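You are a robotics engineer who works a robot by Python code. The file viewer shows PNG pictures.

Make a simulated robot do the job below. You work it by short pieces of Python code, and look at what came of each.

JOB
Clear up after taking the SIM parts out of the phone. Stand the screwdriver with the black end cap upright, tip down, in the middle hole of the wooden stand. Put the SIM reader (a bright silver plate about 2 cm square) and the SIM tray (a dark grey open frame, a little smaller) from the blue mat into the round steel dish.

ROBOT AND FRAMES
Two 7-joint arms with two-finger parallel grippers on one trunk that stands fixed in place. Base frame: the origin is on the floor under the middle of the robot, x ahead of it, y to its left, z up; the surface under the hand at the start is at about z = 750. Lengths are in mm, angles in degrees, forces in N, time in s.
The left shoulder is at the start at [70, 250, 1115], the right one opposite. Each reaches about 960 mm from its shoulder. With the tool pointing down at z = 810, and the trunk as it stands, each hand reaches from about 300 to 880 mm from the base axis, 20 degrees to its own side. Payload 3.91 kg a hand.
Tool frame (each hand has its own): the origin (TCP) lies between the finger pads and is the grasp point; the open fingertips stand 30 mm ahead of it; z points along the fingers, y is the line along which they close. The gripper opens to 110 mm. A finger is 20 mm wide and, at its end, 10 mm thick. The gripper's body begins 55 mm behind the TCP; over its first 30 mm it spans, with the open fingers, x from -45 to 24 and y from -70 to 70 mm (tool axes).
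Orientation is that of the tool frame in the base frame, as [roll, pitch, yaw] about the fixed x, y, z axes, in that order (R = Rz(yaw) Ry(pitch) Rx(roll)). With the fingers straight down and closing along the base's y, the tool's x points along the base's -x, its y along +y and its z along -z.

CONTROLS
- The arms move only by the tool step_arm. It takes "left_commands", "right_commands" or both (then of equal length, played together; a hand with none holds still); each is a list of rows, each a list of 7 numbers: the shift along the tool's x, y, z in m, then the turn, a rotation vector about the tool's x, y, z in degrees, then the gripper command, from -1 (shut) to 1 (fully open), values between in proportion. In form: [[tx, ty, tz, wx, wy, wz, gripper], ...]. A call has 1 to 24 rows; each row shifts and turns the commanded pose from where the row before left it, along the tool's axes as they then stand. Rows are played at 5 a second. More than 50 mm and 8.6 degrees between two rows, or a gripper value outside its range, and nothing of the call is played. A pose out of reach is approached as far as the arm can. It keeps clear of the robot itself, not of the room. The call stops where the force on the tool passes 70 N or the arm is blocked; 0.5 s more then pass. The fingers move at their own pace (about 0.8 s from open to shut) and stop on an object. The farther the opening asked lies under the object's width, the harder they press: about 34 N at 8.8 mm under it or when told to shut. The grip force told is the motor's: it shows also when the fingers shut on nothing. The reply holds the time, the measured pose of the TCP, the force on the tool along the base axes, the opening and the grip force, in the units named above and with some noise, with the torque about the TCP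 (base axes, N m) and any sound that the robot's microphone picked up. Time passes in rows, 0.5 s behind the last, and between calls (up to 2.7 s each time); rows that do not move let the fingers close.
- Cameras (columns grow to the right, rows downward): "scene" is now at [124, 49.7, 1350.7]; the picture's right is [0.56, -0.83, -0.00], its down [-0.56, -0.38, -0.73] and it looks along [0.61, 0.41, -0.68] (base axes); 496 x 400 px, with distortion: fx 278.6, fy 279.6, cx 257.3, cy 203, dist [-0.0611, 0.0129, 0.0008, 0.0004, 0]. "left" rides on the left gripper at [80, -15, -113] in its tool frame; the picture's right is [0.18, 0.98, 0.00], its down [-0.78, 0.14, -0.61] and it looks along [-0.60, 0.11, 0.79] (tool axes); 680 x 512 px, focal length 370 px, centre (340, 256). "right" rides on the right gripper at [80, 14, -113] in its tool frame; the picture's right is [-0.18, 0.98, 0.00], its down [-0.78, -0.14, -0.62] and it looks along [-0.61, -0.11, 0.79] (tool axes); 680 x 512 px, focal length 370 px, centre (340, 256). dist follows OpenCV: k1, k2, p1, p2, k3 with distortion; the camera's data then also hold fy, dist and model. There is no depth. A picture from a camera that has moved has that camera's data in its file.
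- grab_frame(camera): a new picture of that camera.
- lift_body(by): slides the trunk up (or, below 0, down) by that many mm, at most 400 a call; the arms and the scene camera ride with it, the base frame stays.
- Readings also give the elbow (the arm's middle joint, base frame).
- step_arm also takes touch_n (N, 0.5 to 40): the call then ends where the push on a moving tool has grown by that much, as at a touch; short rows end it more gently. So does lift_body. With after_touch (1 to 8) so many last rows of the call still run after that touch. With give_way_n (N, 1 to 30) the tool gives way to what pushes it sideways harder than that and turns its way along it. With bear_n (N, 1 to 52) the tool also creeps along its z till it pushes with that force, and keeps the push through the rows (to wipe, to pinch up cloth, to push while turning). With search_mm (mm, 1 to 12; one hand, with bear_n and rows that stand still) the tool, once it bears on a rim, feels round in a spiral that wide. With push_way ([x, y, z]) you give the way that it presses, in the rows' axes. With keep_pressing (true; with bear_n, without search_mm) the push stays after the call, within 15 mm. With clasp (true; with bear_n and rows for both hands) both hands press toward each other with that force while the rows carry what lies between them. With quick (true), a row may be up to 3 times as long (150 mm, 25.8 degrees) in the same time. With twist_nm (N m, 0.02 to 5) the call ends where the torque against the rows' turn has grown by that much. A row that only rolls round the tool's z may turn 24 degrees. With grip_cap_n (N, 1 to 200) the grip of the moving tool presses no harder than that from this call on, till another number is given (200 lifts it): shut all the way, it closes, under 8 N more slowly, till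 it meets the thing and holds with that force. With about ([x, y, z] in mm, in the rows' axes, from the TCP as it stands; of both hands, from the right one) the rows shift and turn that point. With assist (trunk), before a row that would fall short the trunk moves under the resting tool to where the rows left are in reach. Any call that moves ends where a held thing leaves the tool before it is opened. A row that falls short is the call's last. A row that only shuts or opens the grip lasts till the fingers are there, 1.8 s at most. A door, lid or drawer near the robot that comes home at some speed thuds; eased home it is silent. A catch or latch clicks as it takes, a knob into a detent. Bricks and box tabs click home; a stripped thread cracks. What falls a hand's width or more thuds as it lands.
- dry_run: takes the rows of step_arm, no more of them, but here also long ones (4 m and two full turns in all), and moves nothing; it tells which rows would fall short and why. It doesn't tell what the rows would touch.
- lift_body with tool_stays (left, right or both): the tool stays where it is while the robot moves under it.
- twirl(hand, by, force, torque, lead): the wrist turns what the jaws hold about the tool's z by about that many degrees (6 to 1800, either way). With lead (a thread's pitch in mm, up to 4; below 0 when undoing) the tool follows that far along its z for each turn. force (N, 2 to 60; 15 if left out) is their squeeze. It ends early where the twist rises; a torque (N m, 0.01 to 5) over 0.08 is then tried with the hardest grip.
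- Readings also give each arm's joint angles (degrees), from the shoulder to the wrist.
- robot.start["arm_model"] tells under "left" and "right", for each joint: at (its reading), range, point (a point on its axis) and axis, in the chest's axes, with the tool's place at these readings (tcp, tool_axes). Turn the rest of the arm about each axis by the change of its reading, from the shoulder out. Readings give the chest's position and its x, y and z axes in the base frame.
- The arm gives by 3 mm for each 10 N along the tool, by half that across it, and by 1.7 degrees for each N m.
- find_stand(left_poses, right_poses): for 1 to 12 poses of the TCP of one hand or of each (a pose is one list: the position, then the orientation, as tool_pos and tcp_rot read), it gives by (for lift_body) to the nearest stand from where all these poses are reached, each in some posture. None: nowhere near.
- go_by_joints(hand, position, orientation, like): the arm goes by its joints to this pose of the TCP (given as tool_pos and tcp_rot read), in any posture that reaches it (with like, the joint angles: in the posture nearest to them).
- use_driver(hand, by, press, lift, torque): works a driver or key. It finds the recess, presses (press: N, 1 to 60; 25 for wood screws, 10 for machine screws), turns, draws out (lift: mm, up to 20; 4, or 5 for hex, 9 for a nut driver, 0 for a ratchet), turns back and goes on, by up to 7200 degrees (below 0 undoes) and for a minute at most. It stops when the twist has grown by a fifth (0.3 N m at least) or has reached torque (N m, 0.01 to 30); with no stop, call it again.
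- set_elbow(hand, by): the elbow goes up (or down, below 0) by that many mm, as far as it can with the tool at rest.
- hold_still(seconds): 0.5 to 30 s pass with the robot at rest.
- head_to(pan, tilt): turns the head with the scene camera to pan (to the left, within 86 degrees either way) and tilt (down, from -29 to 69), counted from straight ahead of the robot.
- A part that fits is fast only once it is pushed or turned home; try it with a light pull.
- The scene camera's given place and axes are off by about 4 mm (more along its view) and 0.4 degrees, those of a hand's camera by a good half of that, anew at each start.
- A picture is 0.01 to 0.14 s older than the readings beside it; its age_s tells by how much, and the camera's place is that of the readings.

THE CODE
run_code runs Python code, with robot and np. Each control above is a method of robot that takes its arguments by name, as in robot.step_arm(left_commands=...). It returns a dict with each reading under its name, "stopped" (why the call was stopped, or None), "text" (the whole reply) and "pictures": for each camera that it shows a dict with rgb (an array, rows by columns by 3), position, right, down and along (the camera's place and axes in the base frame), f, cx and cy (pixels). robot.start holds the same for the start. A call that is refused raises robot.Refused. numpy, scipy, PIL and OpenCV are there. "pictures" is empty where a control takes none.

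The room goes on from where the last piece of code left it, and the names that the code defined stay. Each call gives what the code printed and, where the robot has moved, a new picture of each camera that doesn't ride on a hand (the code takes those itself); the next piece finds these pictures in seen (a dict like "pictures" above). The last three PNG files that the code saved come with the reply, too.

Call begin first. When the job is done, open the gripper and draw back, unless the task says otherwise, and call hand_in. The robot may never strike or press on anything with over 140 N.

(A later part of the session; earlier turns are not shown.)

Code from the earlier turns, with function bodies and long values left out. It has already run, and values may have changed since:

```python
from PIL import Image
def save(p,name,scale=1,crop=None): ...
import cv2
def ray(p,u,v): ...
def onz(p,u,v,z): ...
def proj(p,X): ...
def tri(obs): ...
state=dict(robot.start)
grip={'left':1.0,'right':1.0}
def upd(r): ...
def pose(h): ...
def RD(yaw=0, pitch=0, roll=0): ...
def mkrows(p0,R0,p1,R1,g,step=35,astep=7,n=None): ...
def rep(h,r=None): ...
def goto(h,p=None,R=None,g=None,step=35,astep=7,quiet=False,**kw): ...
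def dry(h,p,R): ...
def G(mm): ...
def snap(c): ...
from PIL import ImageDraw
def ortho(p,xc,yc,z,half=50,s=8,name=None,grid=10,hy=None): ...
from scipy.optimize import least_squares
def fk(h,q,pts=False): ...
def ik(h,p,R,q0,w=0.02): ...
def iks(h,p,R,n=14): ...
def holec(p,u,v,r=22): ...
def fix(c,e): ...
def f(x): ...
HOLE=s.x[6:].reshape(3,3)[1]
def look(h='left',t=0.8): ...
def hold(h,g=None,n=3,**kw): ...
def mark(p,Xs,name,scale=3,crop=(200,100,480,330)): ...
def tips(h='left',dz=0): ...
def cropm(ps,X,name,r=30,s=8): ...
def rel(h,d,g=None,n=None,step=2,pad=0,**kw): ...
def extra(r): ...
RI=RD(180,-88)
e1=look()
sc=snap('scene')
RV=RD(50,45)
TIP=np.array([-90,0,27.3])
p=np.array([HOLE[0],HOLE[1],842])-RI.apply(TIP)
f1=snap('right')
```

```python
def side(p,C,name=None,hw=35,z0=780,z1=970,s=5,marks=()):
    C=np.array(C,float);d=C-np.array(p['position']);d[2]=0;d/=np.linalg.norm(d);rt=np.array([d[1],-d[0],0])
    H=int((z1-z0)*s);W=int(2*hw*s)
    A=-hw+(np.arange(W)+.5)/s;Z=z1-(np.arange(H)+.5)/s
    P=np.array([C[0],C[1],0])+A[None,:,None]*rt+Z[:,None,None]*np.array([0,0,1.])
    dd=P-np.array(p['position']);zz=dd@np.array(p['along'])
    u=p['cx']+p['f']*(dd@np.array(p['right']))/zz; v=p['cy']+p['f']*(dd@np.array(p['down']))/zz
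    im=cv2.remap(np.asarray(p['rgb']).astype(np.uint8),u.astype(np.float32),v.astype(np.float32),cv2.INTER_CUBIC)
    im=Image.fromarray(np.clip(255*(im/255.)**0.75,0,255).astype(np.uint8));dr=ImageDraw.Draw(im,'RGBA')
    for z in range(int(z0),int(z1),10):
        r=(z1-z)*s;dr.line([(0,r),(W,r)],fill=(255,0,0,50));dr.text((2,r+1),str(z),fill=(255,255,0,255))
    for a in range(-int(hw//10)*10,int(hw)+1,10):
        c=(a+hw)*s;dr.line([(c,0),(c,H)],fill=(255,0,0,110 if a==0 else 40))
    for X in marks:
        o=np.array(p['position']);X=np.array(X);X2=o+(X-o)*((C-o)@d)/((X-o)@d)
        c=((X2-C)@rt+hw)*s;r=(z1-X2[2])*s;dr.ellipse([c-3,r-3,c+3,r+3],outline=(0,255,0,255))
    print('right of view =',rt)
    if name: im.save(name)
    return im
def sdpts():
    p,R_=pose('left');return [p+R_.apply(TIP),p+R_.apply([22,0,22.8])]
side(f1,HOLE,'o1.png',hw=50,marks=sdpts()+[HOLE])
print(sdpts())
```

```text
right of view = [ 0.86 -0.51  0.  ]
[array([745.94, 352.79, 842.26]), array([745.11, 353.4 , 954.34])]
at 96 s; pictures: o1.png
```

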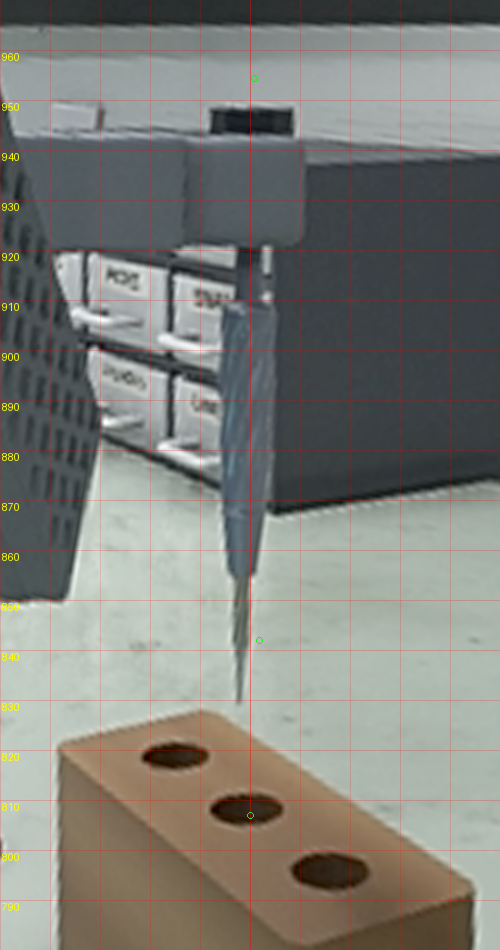

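```python
rel('left',[1.5,1.6,-16],step=3,pad=3,touch_n=3)
f2=snap('right'); i1=side(f2,HOLE,hw=40,marks=[HOLE])
rel('left',[0,0,-16],step=2,pad=3,touch_n=3)
f3=snap('right'); i2=side(f3,HOLE,hw=40,marks=[HOLE])
Image.fromarray(np.hstack([i1,i2])).save('m.png')
```

```text
>> left_mean force: [-0.09, -0.01, -0.71]
left pos [721.2, 354.4, 916.6] rot [170.4, -88.1, 9.7] F [0.0, -0.8, -1.6] gap 4.7 gf 21.4 stop None t 97.5
right of view = [ 0.86 -0.51  0.  ]
  >> left_mean force: [-0.17, -0.33, -0.28]
left pos [722.2, 356.2, 900.0] rot [170.3, -88.1, 9.8] F [0.2, -0.4, -0.5] gap 4.7 gf 20.9 stop None t 99.9
right of view = [ 0.86 -0.51  0.  ]
at 100 s; pictures: scene, m.png
```

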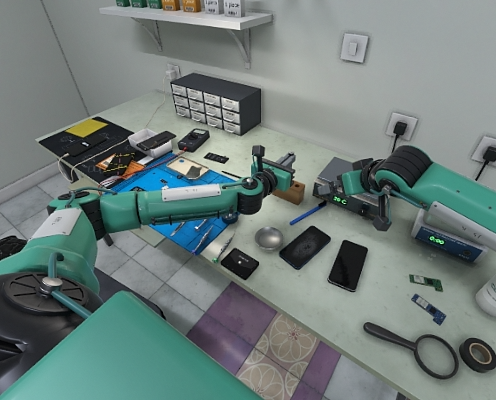

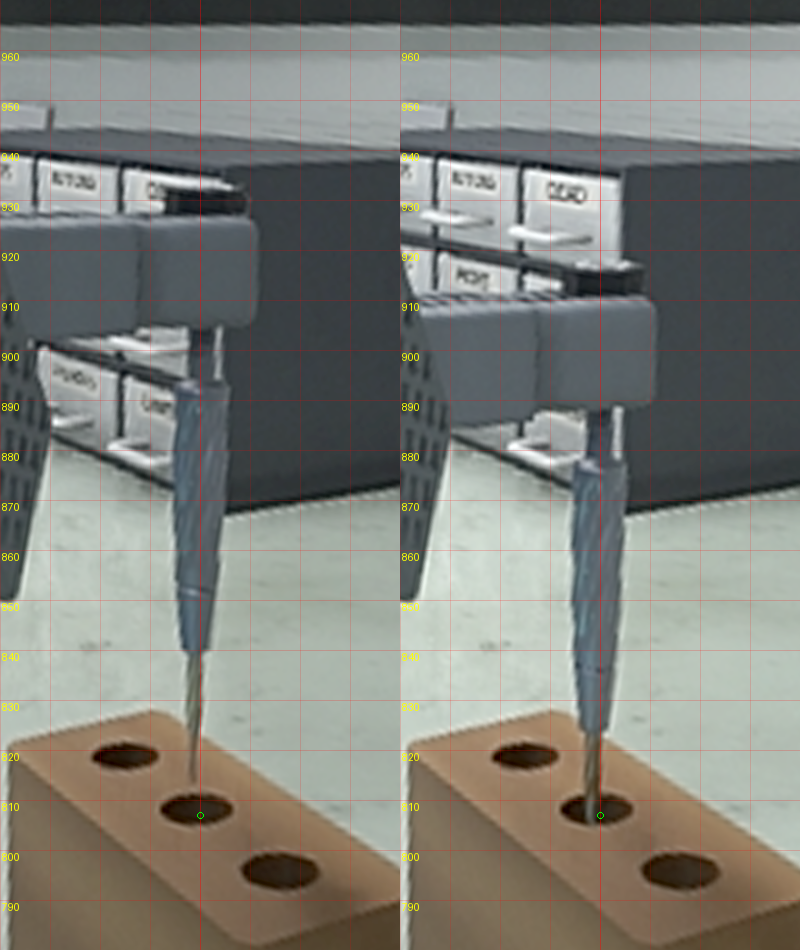

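```python
rel('left',[0.5,-0.8,-28],step=2,pad=2,touch_n=3)
f4=snap('right'); i1=side(f4,HOLE,hw=40,marks=[HOLE],z0=760,z1=920,s=6)
r=rel('left',[0,0,-18],step=0.8,touch_n=2.5)
upd(robot.hold_still(seconds=1));print(state['left_mean force']);rep('left')
f5=snap('right'); i2=side(f5,HOLE,hw=40,marks=[HOLE],z0=760,z1=920,s=6)
Image.fromarray(np.hstack([i1,i2])).save('m.png')
```

```text
>> left_mean force: [-0.37, 0.06, -0.26]
left pos [723.9, 355.3, 871.6] rot [170.3, -88.1, 9.8] F [-0.6, -0.2, 0.0] gap 4.7 gf 21.3 stop None t 103.5
right of view = [ 0.86 -0.51  0.  ]
  >> stopped in row 21 (left hand): the force on the tool changed by as much as was asked; the commanded pose now lies on the row's line, as far along as the tool got
left pos [723.2, 355.6, 858.4] rot [168.4, -88.3, 11.7] F [-0.3, -0.2, 1.9] gap 4.7 gf 21.4 stop stopped in row 21 (left hand): the force on the tool changed by as much as was asked; the commanded pose now lies on the row's line, as far along as the tool got t 108.2
[-0.06, -0.18, 1.94]
left pos [723.1, 355.7, 858.4] rot [168.9, -88.2, 11.2] F [-0.6, 0.7, 1.4] gap 4.7 gf 21.8 stop None t 109.2
right of view = [ 0.86 -0.51  0.  ]
at 109 s; pictures: scene, m.png
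```

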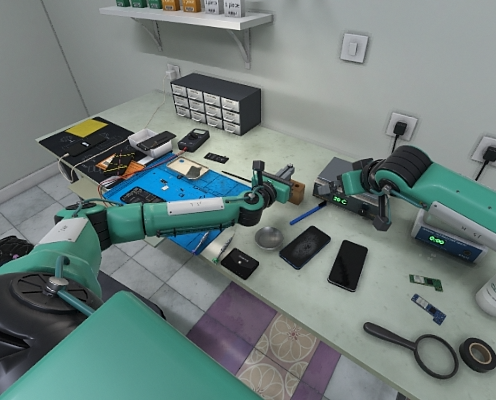

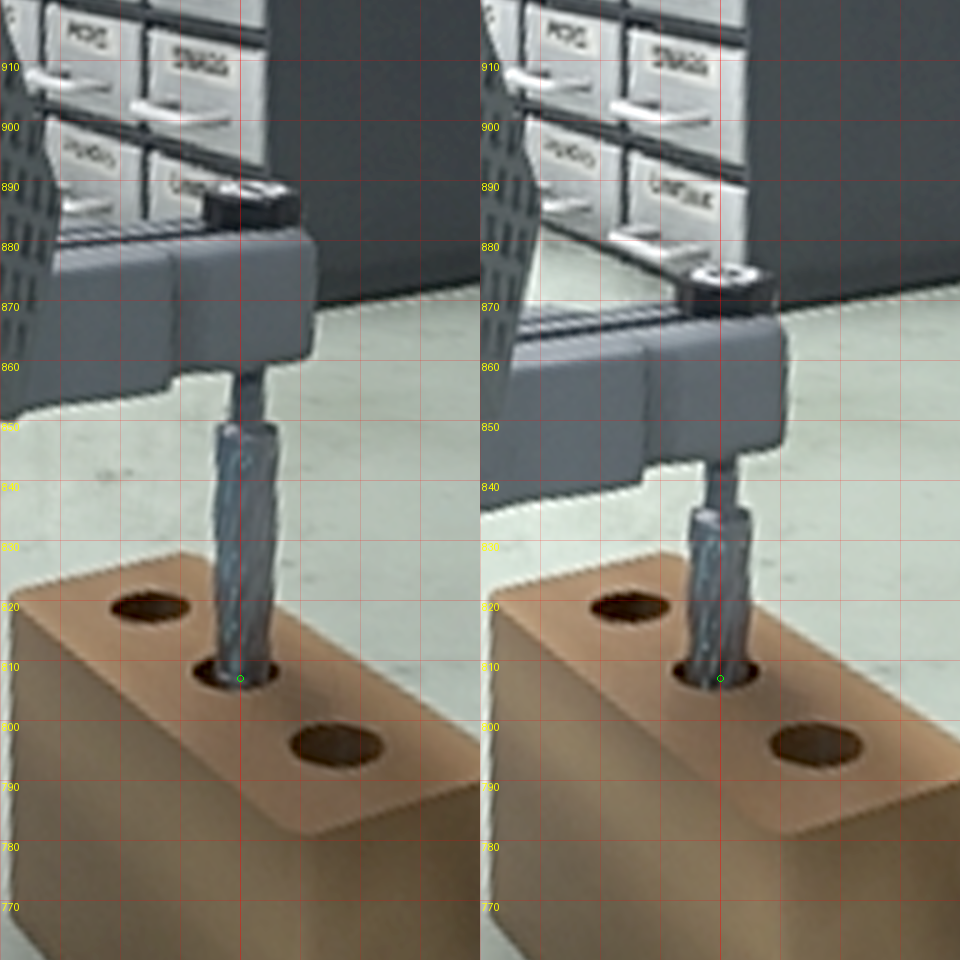

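```python
rel('left',[0,0,0.4],pad=1)
p0,R0=pose('left')
rows=[[0,0,0,0,0,0,G(g)] for g in (5,8,12,16,22,30,40,40,40)]
r=upd(robot.step_arm(left_commands=rows)); grip['left']=G(40); extra(r); rep('left')
f6=snap('right'); i1=side(f6,HOLE,hw=40,marks=[HOLE],z0=760,z1=920,s=6)
rel('left',[-60,0,3],step=6,pad=2)
e2=look(); save(e2,'l1.png',2,(0,0,680,340))
f7=snap('right'); i2=side(f7,HOLE,hw=40,marks=[HOLE],z0=760,z1=920,s=6)
Image.fromarray(np.hstack([i1,i2])).save('m.png')
```

```text
left pos [722.3, 355.6, 857.4] rot [170.6, -88.1, 9.5] F [-0.2, 0.0, -0.1] gap 4.7 gf 21.1 stop None t 110.0
  >> left_mean force: [0.08, 0.07, -0.05]
left pos [722.1, 356.0, 857.6] rot [165.7, -88.0, 14.5] F [0.9, -0.5, 0.7] gap 39.5 gf 0.0 stop None t 112.8
right of view = [ 0.86 -0.51  0.  ]
  >> left_mean force: [0.23, -0.25, 0.69]
left pos [662.1, 355.5, 861.5] rot [165.0, -87.9, 15.1] F [-0.3, -0.3, -0.3] gap 39.5 gf 0.0 stop None t 115.5
right of view = [ 0.86 -0.51  0.  ]
at 116 s; pictures: scene, l1.png, m.png
```

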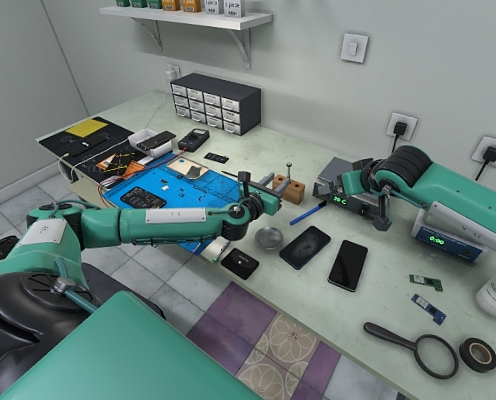

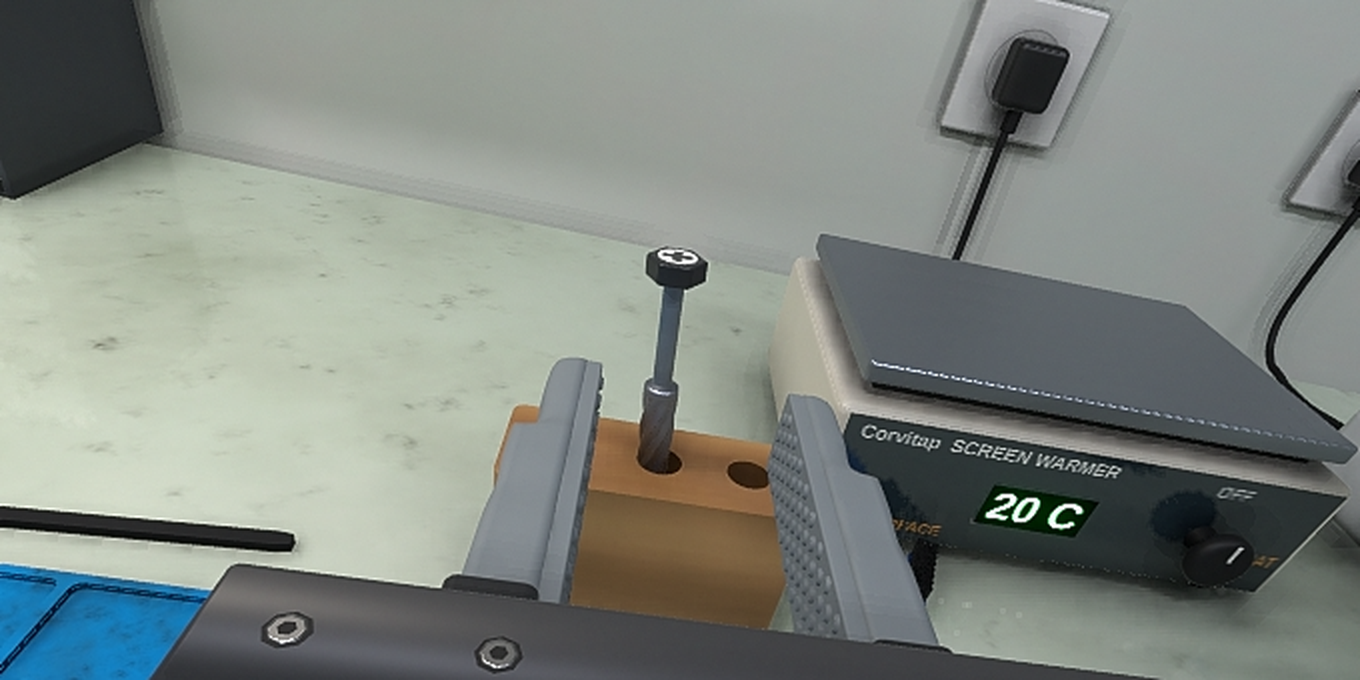

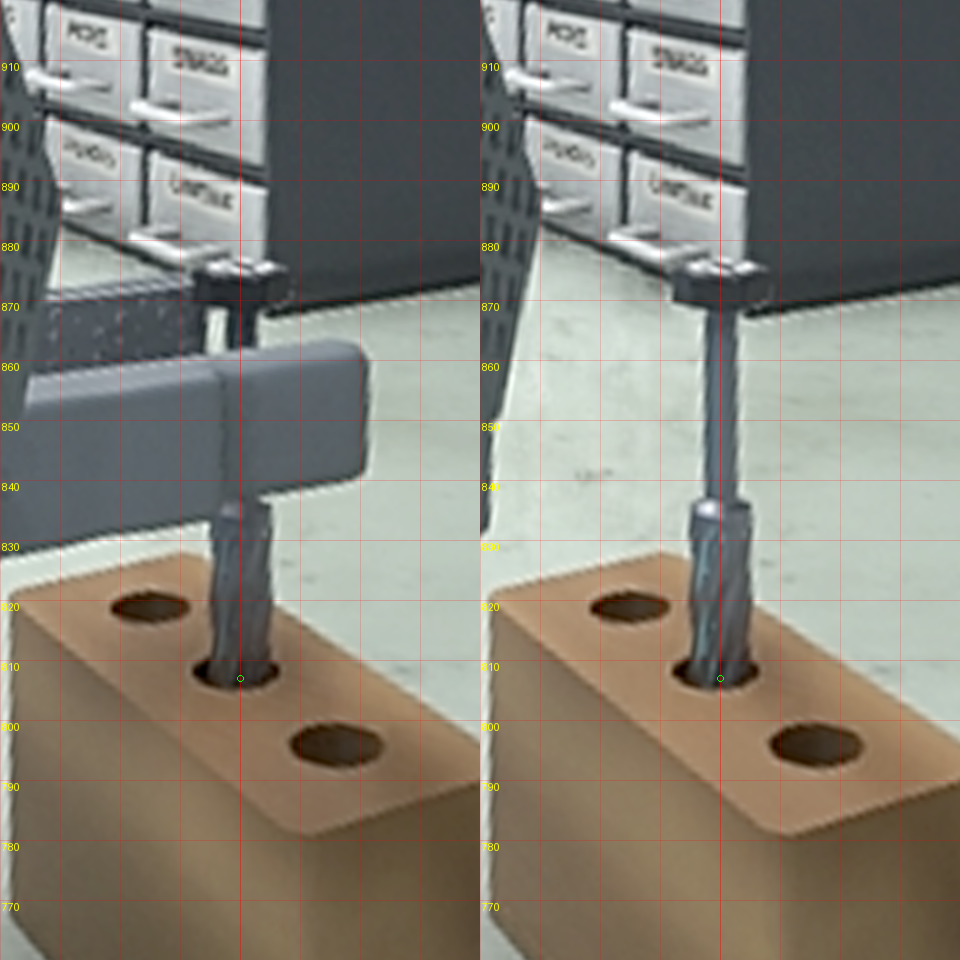

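```python
goto('right',[575,0,1050],RD(0,0))
goto('left',[620,380,990],RI,step=25)
try:
    r=upd(robot.go_by_joints(hand='left',position=[500,450,980],orientation=[180,0,180],like=[68,74,-58,113,89,-102,37])); extra(r); rep('left')
except robot.Refused as e: print('refused',e)
print(state['left_joint angles'],state['left_elbow'])
```

```text
right pos [573.9, 0.6, 1051.9] rot [-179.8, 0.2, -179.9] F [0.2, -0.7, -0.2] gap 110.4 gf 0.1 stop None t 118.9
left pos [619.1, 379.0, 989.8] rot [-176.6, -88.1, -3.7] F [0.9, 0.2, -0.8] gap 39.5 gf 0.1 stop None t 120.7
left pos [500.7, 449.0, 980.0] rot [-179.9, 0.2, 180.0] F [0.1, -0.1, 0.5] gap 39.5 gf 0.0 stop None t 123.9
[64.8, 74.3, -52.1, 110.5, 88.2, -104.6, 33.7] [185.4, 632.1, 1077.4]
at 124 s; pictures: scene
```

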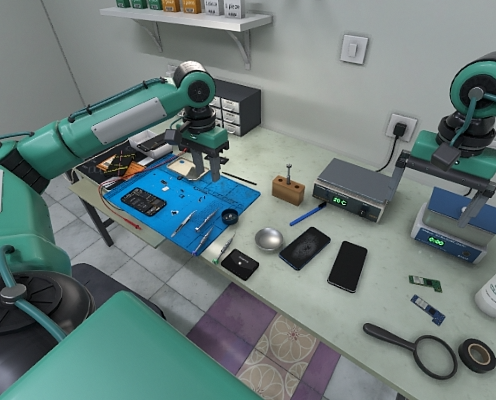

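```python
goto('left',[580,305,880],RD(0,0),g=1.0)
d2=look(); save(d2,'l1.png',2,(0,0,680,340))
goto('left',[500,305,860],RD(0,20))
d3=look(); save(d3,'l2.png',2,(0,0,680,340))
print(state['left_joint angles'],state['left_elbow'])
```

```text
left pos [580.2, 306.6, 878.4] rot [-180.0, -0.3, -179.9] F [0.3, -0.4, 0.2] gap 109.5 gf 0.1 stop None t 125.5
left pos [499.2, 304.0, 861.0] rot [179.7, 20.0, -180.0] F [0.4, -0.3, 0.2] gap 109.5 gf 0.1 stop None t 127.3
[51.2, 65.1, -59.4, 128.3, 57.3, -84.8, 58.4] [223.2, 605.9, 1011.5]
at 128 s; pictures: scene, l1.png, l2.png
```

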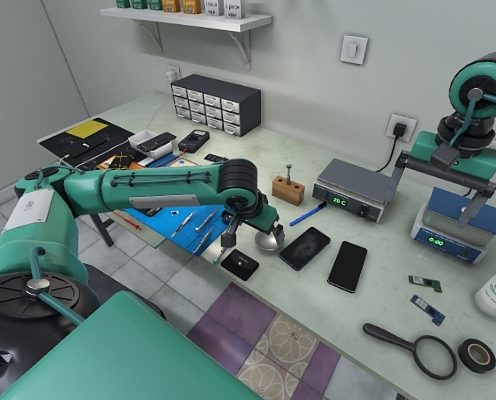

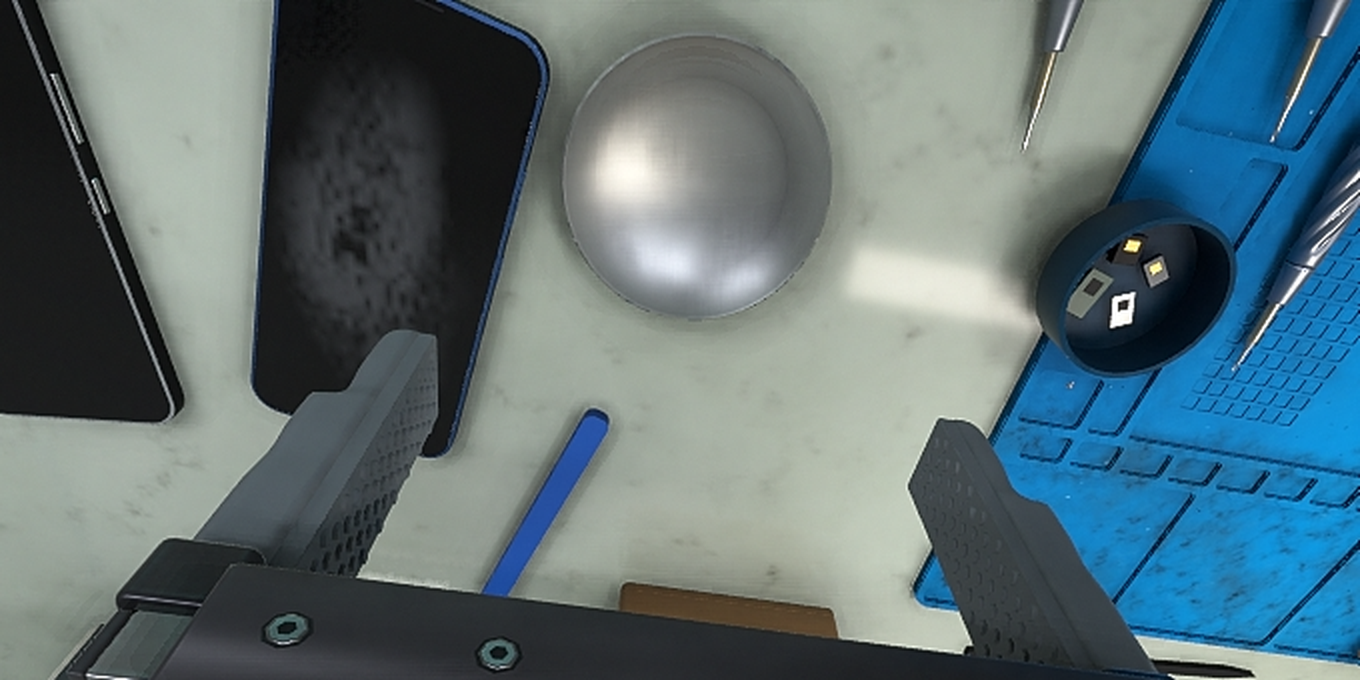

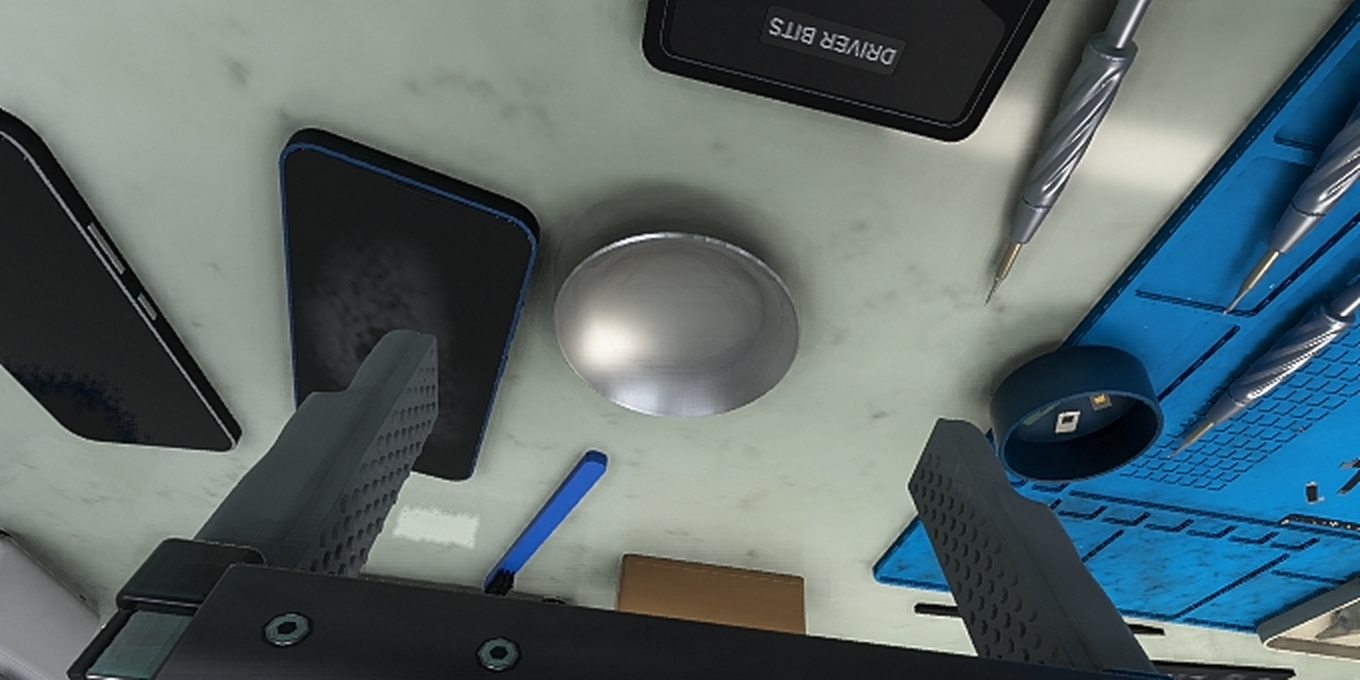

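```python
rim=[(d2,[(563,175),(697,34),(832,175),(697,320),(600,78),(795,76),(600,275),(795,275)]),(d3,[(555,318),(668,232),(799,328),(685,416),(600,252),(750,257),(600,390),(760,392)])]
def f2_(x):
    return [np.linalg.norm(onz(p,u/2-.5,v/2-.5,x[2])[:2]-x[:2])-x[3] for p,q in rim for u,v in q]
s=least_squares(f2_,[550,305,770,38]);print(s.x,s.fun);DISH=s.x
goto('left',[520,450,900],RD(0,0))
goto('left',[548,719,880],RD(0,0))
goto('left',[548,719,815],RD(0,0),step=15)
g1=look(); ortho(g1,548,715,753,35,12,'o1.png',hy=50,grid=5)
print(state['left_joint angles'],state['left_elbow'])
```

```text
[553.16 305.04 760.24  39.03] [ 1.34  0.29 -0.81  0.24  1.29 -0.26  0.69 -0.4  -1.21  0.04  1.23  0.44
 -1.36 -0.13 -1.36 -0.02]
left pos [520.3, 450.8, 898.9] rot [-179.9, 0.0, 179.8] F [-1.0, 0.5, -0.7] gap 109.5 gf 0.0 stop None t 129.5
left pos [547.9, 717.7, 881.9] rot [-179.9, 0.0, 179.8] F [0.0, 0.1, 0.5] gap 109.5 gf 0.1 stop None t 131.5
left pos [548.4, 720.2, 814.5] rot [179.9, -0.1, -179.7] F [-0.2, 0.0, 0.1] gap 109.5 gf 0.0 stop None t 133.1
[51.9, 71.9, -52.6, 63.8, 79.6, -85.6, -11.1] [186.5, 624.5, 1037.3]
at 134 s; pictures: scene, o1.png
```

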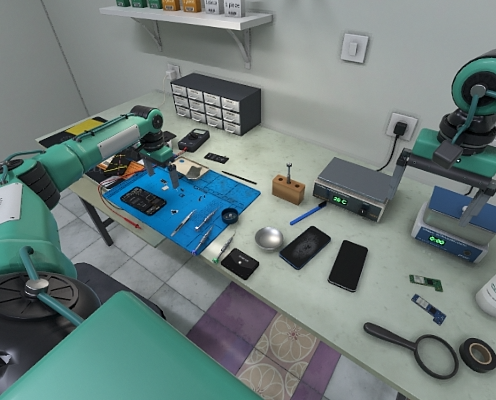

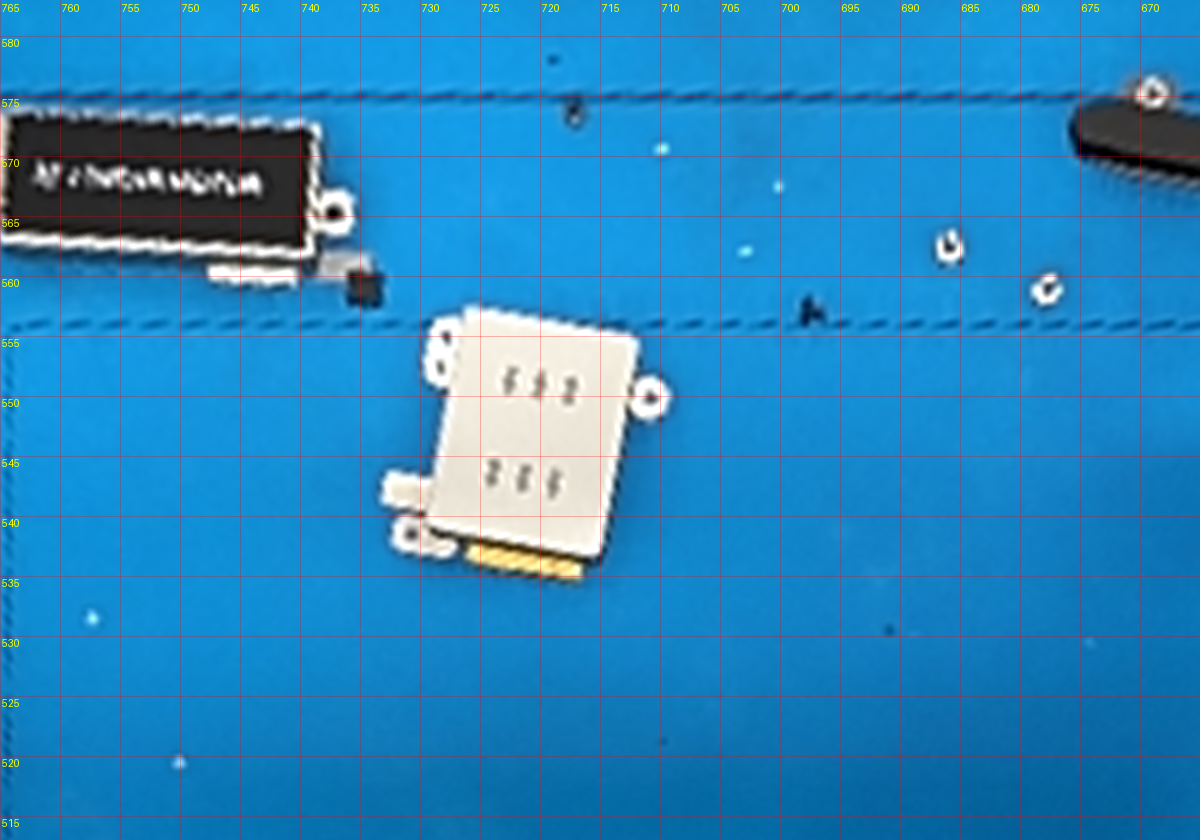

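```python
RR=RD(80.7,0)
goto('left',[545.8,720.7,815],RR,g=G(29))
goto('left',[545.8,720.7,797],RR,step=6)
g2=look(); rep('left')
ortho(g2,546,721,753.5,30,12,'o1.png',hy=35,grid=5)
mark(g2,tips()+tips(dz=13),'l1.png',4)
```

```text
left pos [544.1, 719.4, 815.3] rot [-179.7, 0.1, -99.5] F [-0.4, -0.2, -0.3] gap 29.5 gf 0.0 stop None t 136.6
left pos [547.0, 720.2, 796.5] rot [179.9, 0.0, -99.2] F [-0.6, -0.9, -0.2] gap 29.5 gf 0.1 stop None t 137.8
left pos [547.1, 720.3, 796.9] rot [179.9, 0.1, -99.2] F [0.1, 0.0, 0.4] gap 29.5 gf 0.2 stop None t 138.6
at 139 s; pictures: scene, o1.png, l1.png
```

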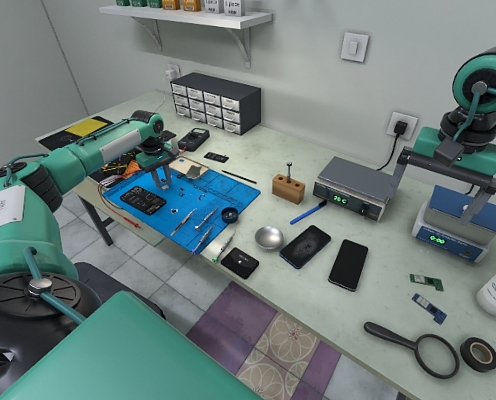

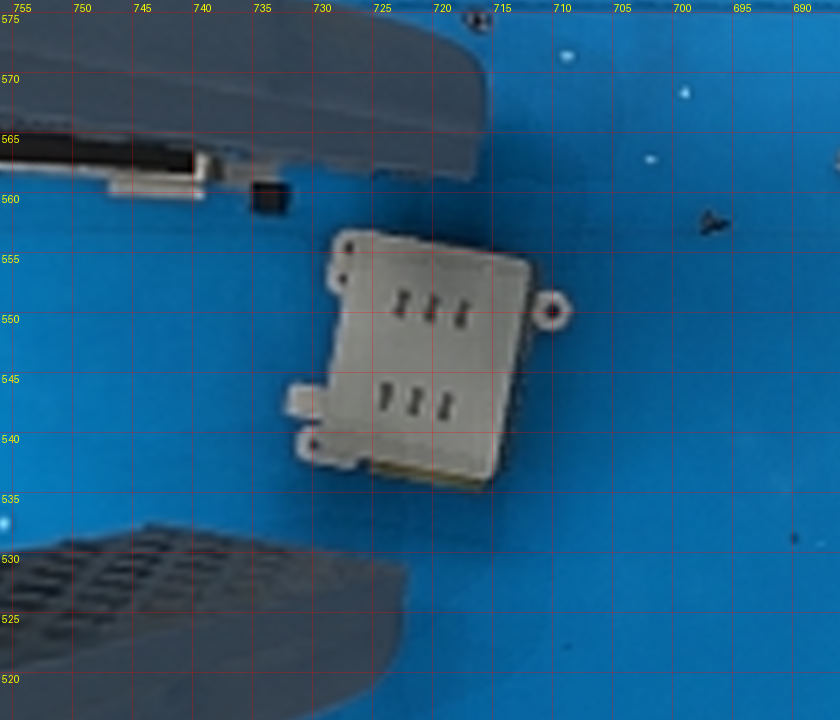

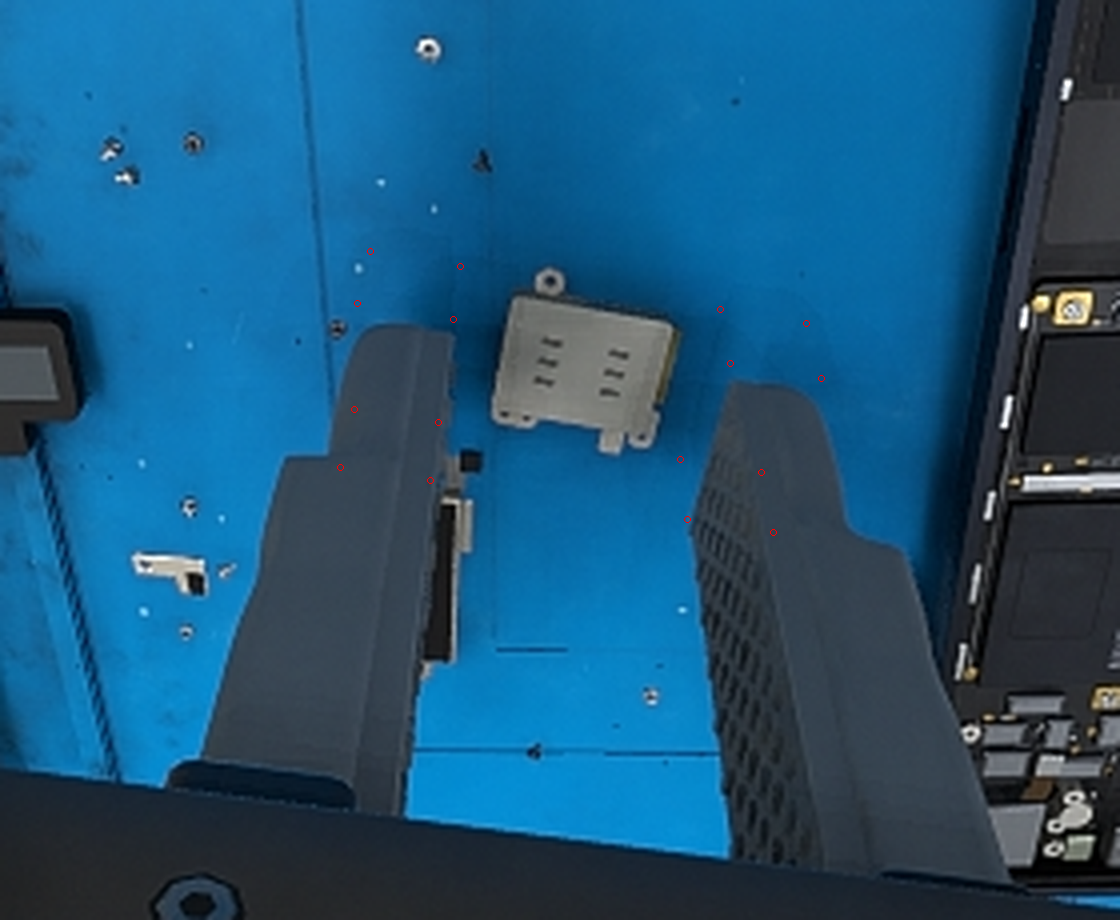

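```python
rel('left',[-0.5,-1.3,-7],step=2,pad=2,touch_n=3)
rel('left',[0,0,-9],step=0.6,touch_n=2.5)
g3=look(t=1); print(state['left_mean force'],state['left_ft_torque']); rep('left')
mark(g3,tips(),'l1.png',4)
```

```text
>> left_mean force: [-0.12, 0.1, 0.01]
left pos [546.7, 719.4, 789.7] rot [179.9, 0.1, -99.2] F [-0.9, 0.7, 0.2] gap 29.5 gf 0.0 stop None t 139.9
  >> stopped in row 15 (left hand): the force on the tool changed by as much as was asked; the commanded pose now lies on the row's line, as far along as the tool got
left pos [545.0, 721.9, 783.3] rot [179.9, 0.0, -99.2] F [0.0, 1.0, -0.3] gap 29.5 gf 0.0 stop stopped in row 15 (left hand): the force on the tool changed by as much as was asked; the commanded pose now lies on the row's line, as far along as the tool got t 143.4
[-0.12, -0.13, 0.2] [0.0, -0.02, 0.01]
left pos [545.1, 722.0, 783.4] rot [179.9, 0.1, -99.2] F [-0.1, 0.8, -0.6] gap 29.5 gf 0.0 stop None t 144.4
at 144 s; pictures: scene, l1.png
```

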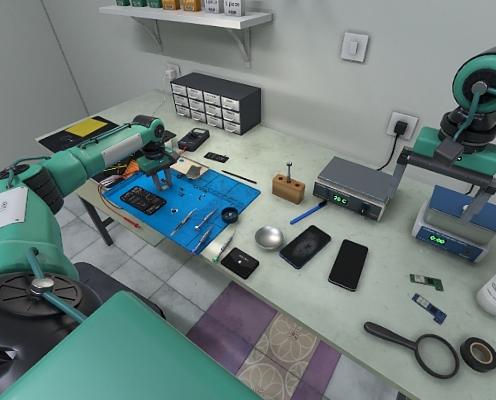

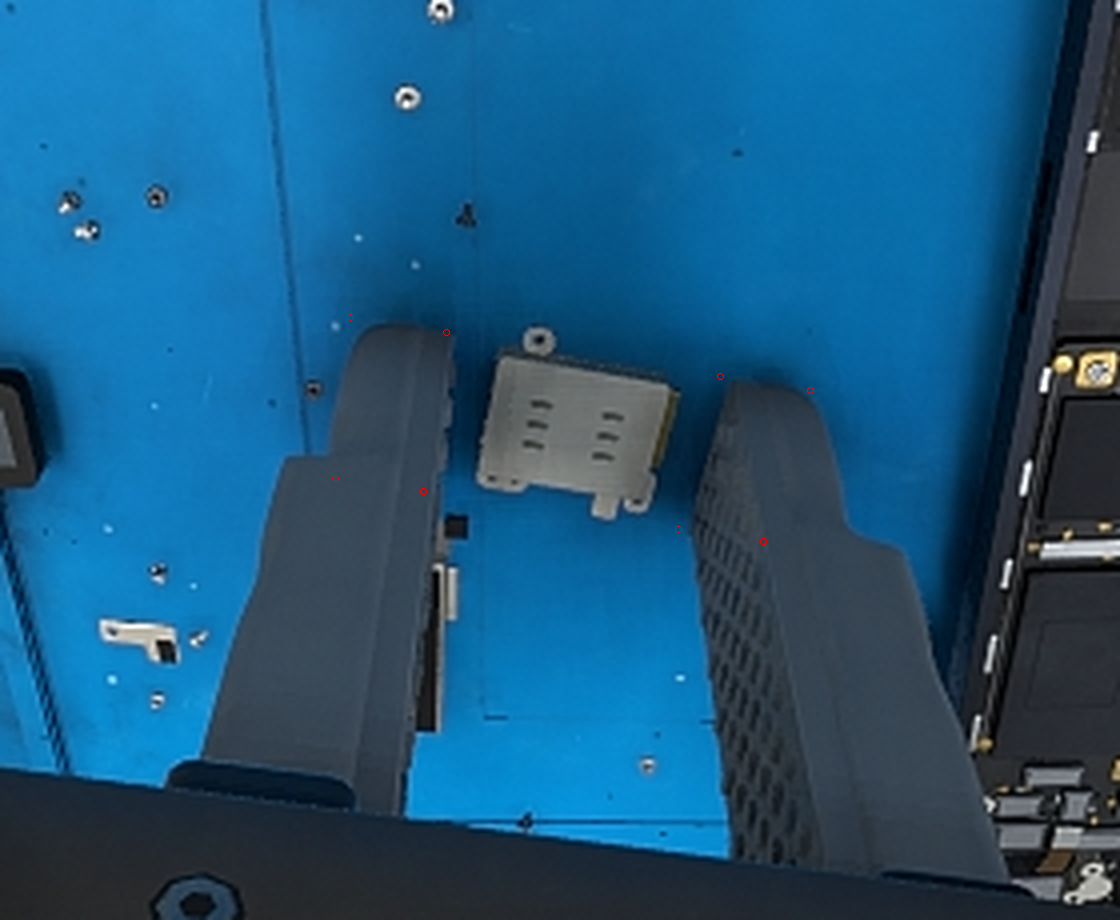

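```python
rel('left',[0,0,-0.4],pad=4)
rows=[[0,0,0,0,0,0,G(g)] for g in (26,23,20,17,14,11,8,8,8,8)]
r=upd(robot.step_arm(left_commands=rows,grip_cap_n=10)); grip['left']=G(8); extra(r); rep('left')
g4=look(t=0.5); rep('left'); save(g4,'l1.png',6,(260,150,430,270))
```

```text
>> left_mean force: [0.16, -0.08, -0.05]
left pos [545.1, 721.9, 783.4] rot [179.9, 0.1, -99.2] F [0.7, 0.4, -0.6] gap 29.5 gf 0.2 stop None t 145.5
  >> left_mean force: [-0.01, -0.39, 1.43]
left pos [545.3, 721.9, 783.1] rot [179.8, -0.1, -99.2] F [0.1, -0.9, 1.7] gap 18.7 gf 9.6 stop None t 147.8
left pos [545.3, 721.9, 783.1] rot [179.8, -0.1, -99.2] F [-0.4, -0.6, 1.1] gap 18.7 gf 9.9 stop None t 148.3
at 148 s; pictures: scene, l1.png
```

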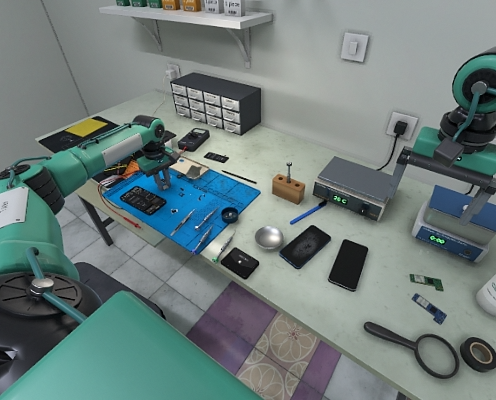

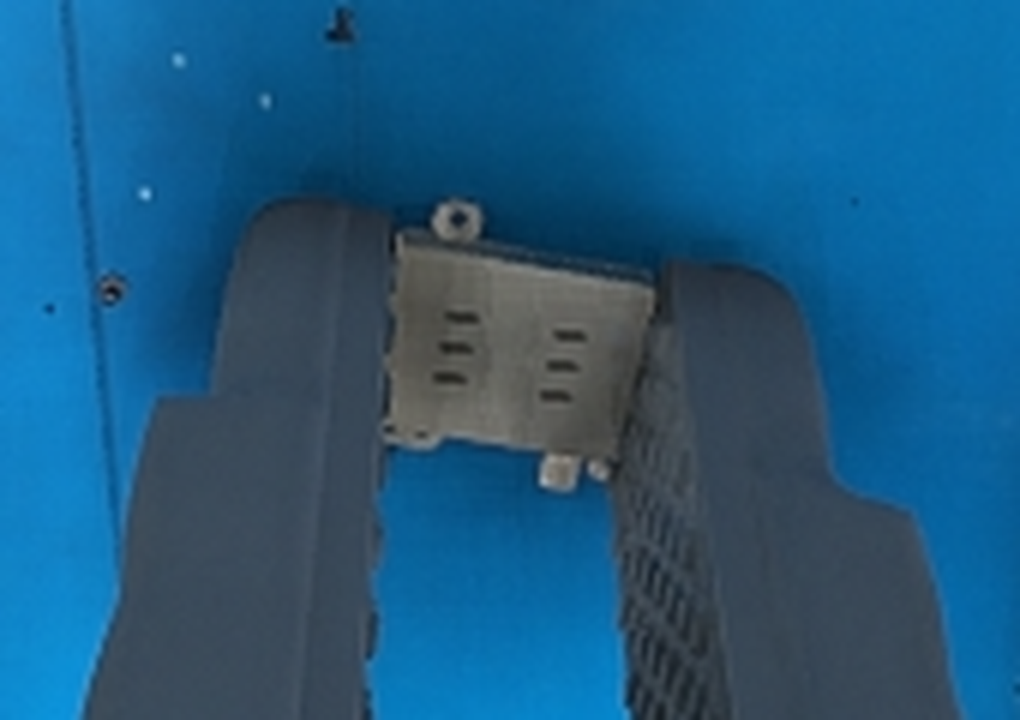

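```python
rel('left',[0,0,10],step=1.5,pad=2)
g5=look(t=1.5); rep('left'); save(g5,'l1.png',6,(260,150,430,270))
```

```text
>> left_mean force: [0.26, 0.09, -0.43]
left pos [546.6, 721.2, 791.6] rot [179.8, -0.1, -99.2] F [-0.3, -0.9, 0.1] gap 18.7 gf 10.4 stop None t 150.2
left pos [546.6, 721.3, 791.5] rot [179.8, -0.1, -99.2] F [-0.4, -0.2, -0.3] gap 18.7 gf 10.1 stop None t 151.7
at 152 s; pictures: scene, l1.png
```

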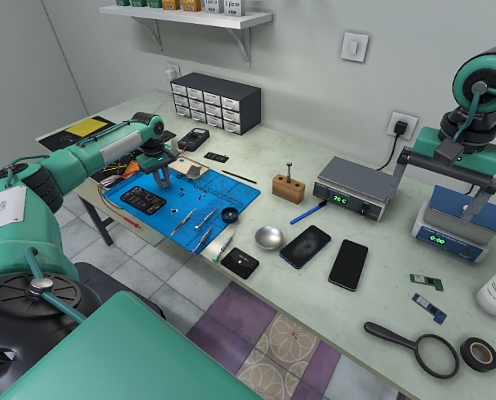

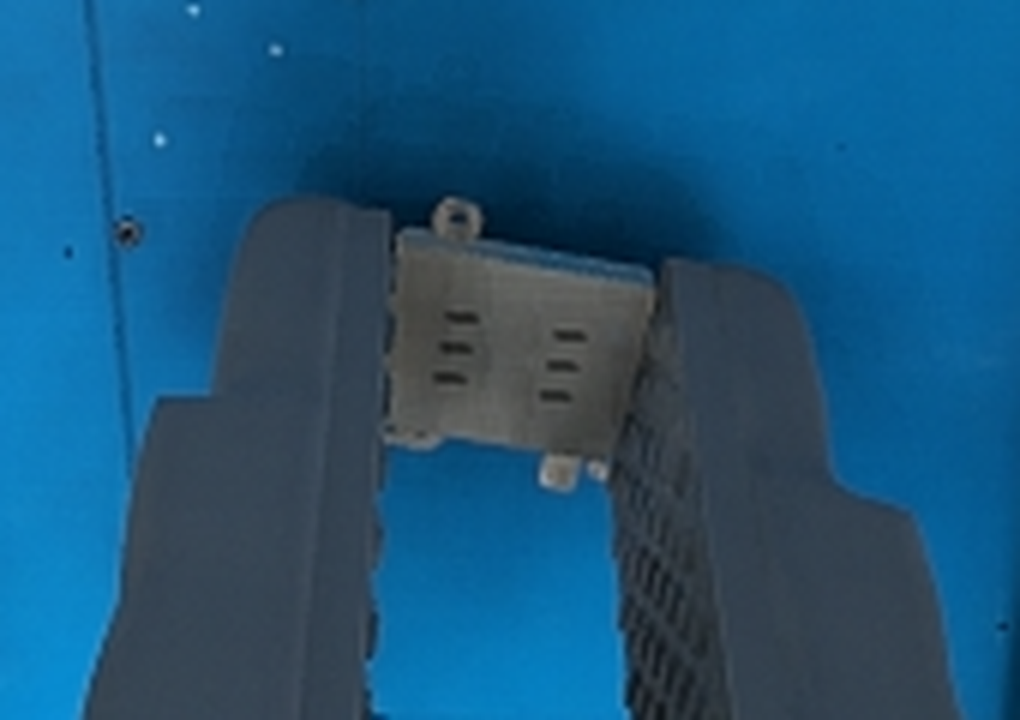

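```python
goto('left',[546,720,835],RR,step=10)
goto('left',[560,305,835],RD(0,0),step=18,astep=4)
g6=look(); rep('left'); save(g6,'l1.png',3,(180,60,520,330))
ortho(g6,553,305,762,50,8,'o1.png',hy=55,grid=10)
```

```text
left pos [542.7, 719.2, 835.9] rot [-180.0, 0.2, -99.2] F [-0.1, 0.5, -1.1] gap 18.7 gf 9.8 stop None t 153.2
left pos [564.1, 304.9, 836.9] rot [-179.9, 0.0, -179.9] F [0.4, 0.6, -0.2] gap 18.7 gf 10.2 stop None t 158.3
left pos [563.9, 305.3, 836.9] rot [-179.8, 0.1, -179.9] F [0.2, -0.1, 0.0] gap 18.7 gf 10.0 stop None t 159.1
at 159 s; pictures: scene, l1.png, o1.png
```

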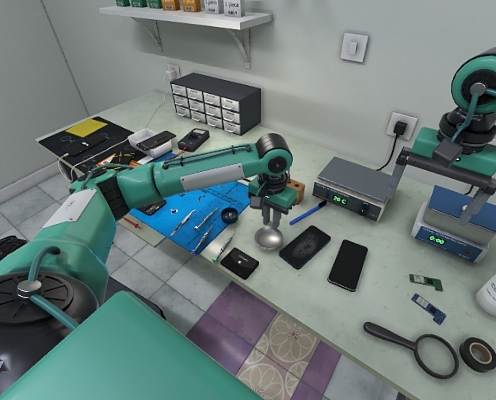

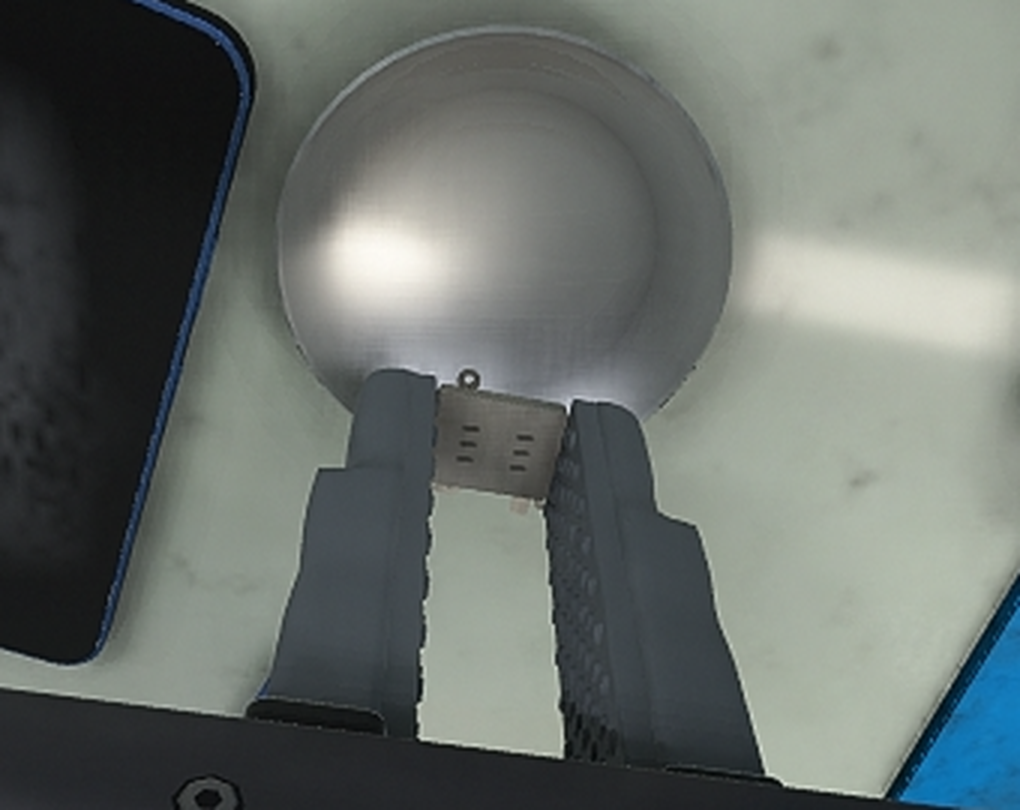

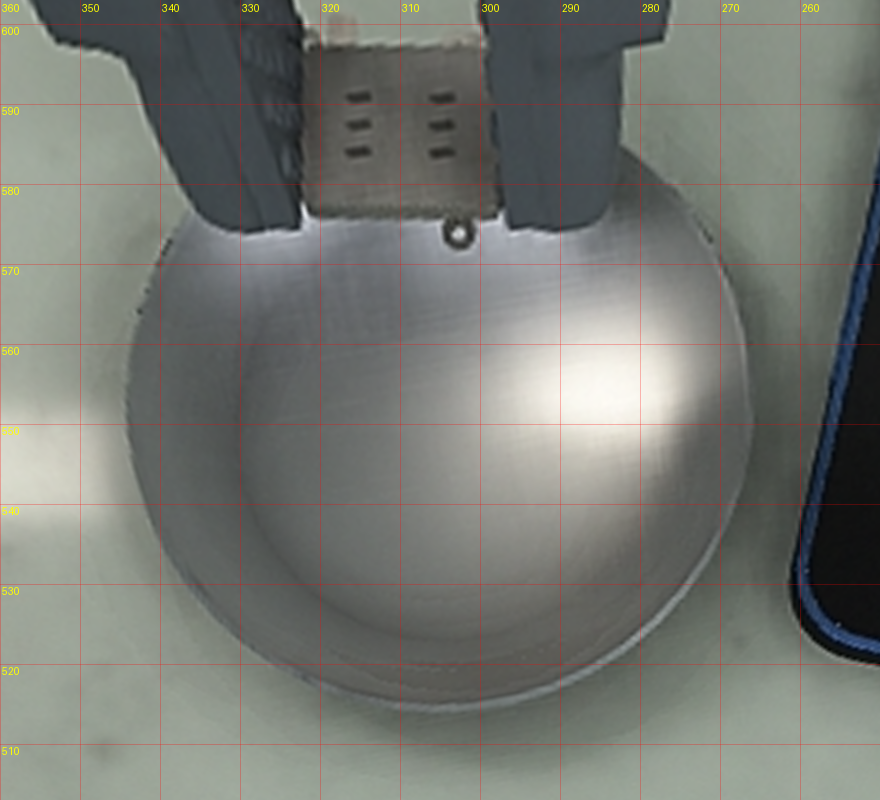

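```python
goto('left',[560,305,795],RD(0,0),step=6)
goto('left',[560,305,790],RD(0,0),step=2,touch_n=2.5)
rel('left',[0,0,-11],step=0.6,touch_n=2.5)
g7=look(); print(state['left_mean force']); rep('left'); save(g7,'l1.png',3,(180,60,520,330))
```

```text
left pos [557.1, 304.1, 793.7] rot [-179.9, -0.3, 179.7] F [0.2, 0.0, 0.1] gap 18.7 gf 10.3 stop None t 161.3
left pos [561.9, 304.7, 791.7] rot [179.8, 0.0, -179.9] F [-0.4, -0.3, -0.1] gap 18.7 gf 10.0 stop None t 162.3
  >> stopped in row 13 (left hand): the force on the tool changed by as much as was asked; the commanded pose now lies on the row's line, as far along as the tool got
left pos [560.5, 304.9, 784.5] rot [179.8, 0.0, -179.9] F [-0.9, 1.3, 0.7] gap 18.7 gf 10.1 stop stopped in row 13 (left hand): the force on the tool changed by as much as was asked; the commanded pose now lies on the row's line, as far along as the tool got t 165.4
[0.0, 0.47, 1.5]
left pos [560.5, 304.9, 784.5] rot [179.8, 0.0, -179.9] F [0.0, 1.0, 1.7] gap 18.7 gf 9.9 stop None t 166.2
at 166 s; pictures: scene, l1.png
```

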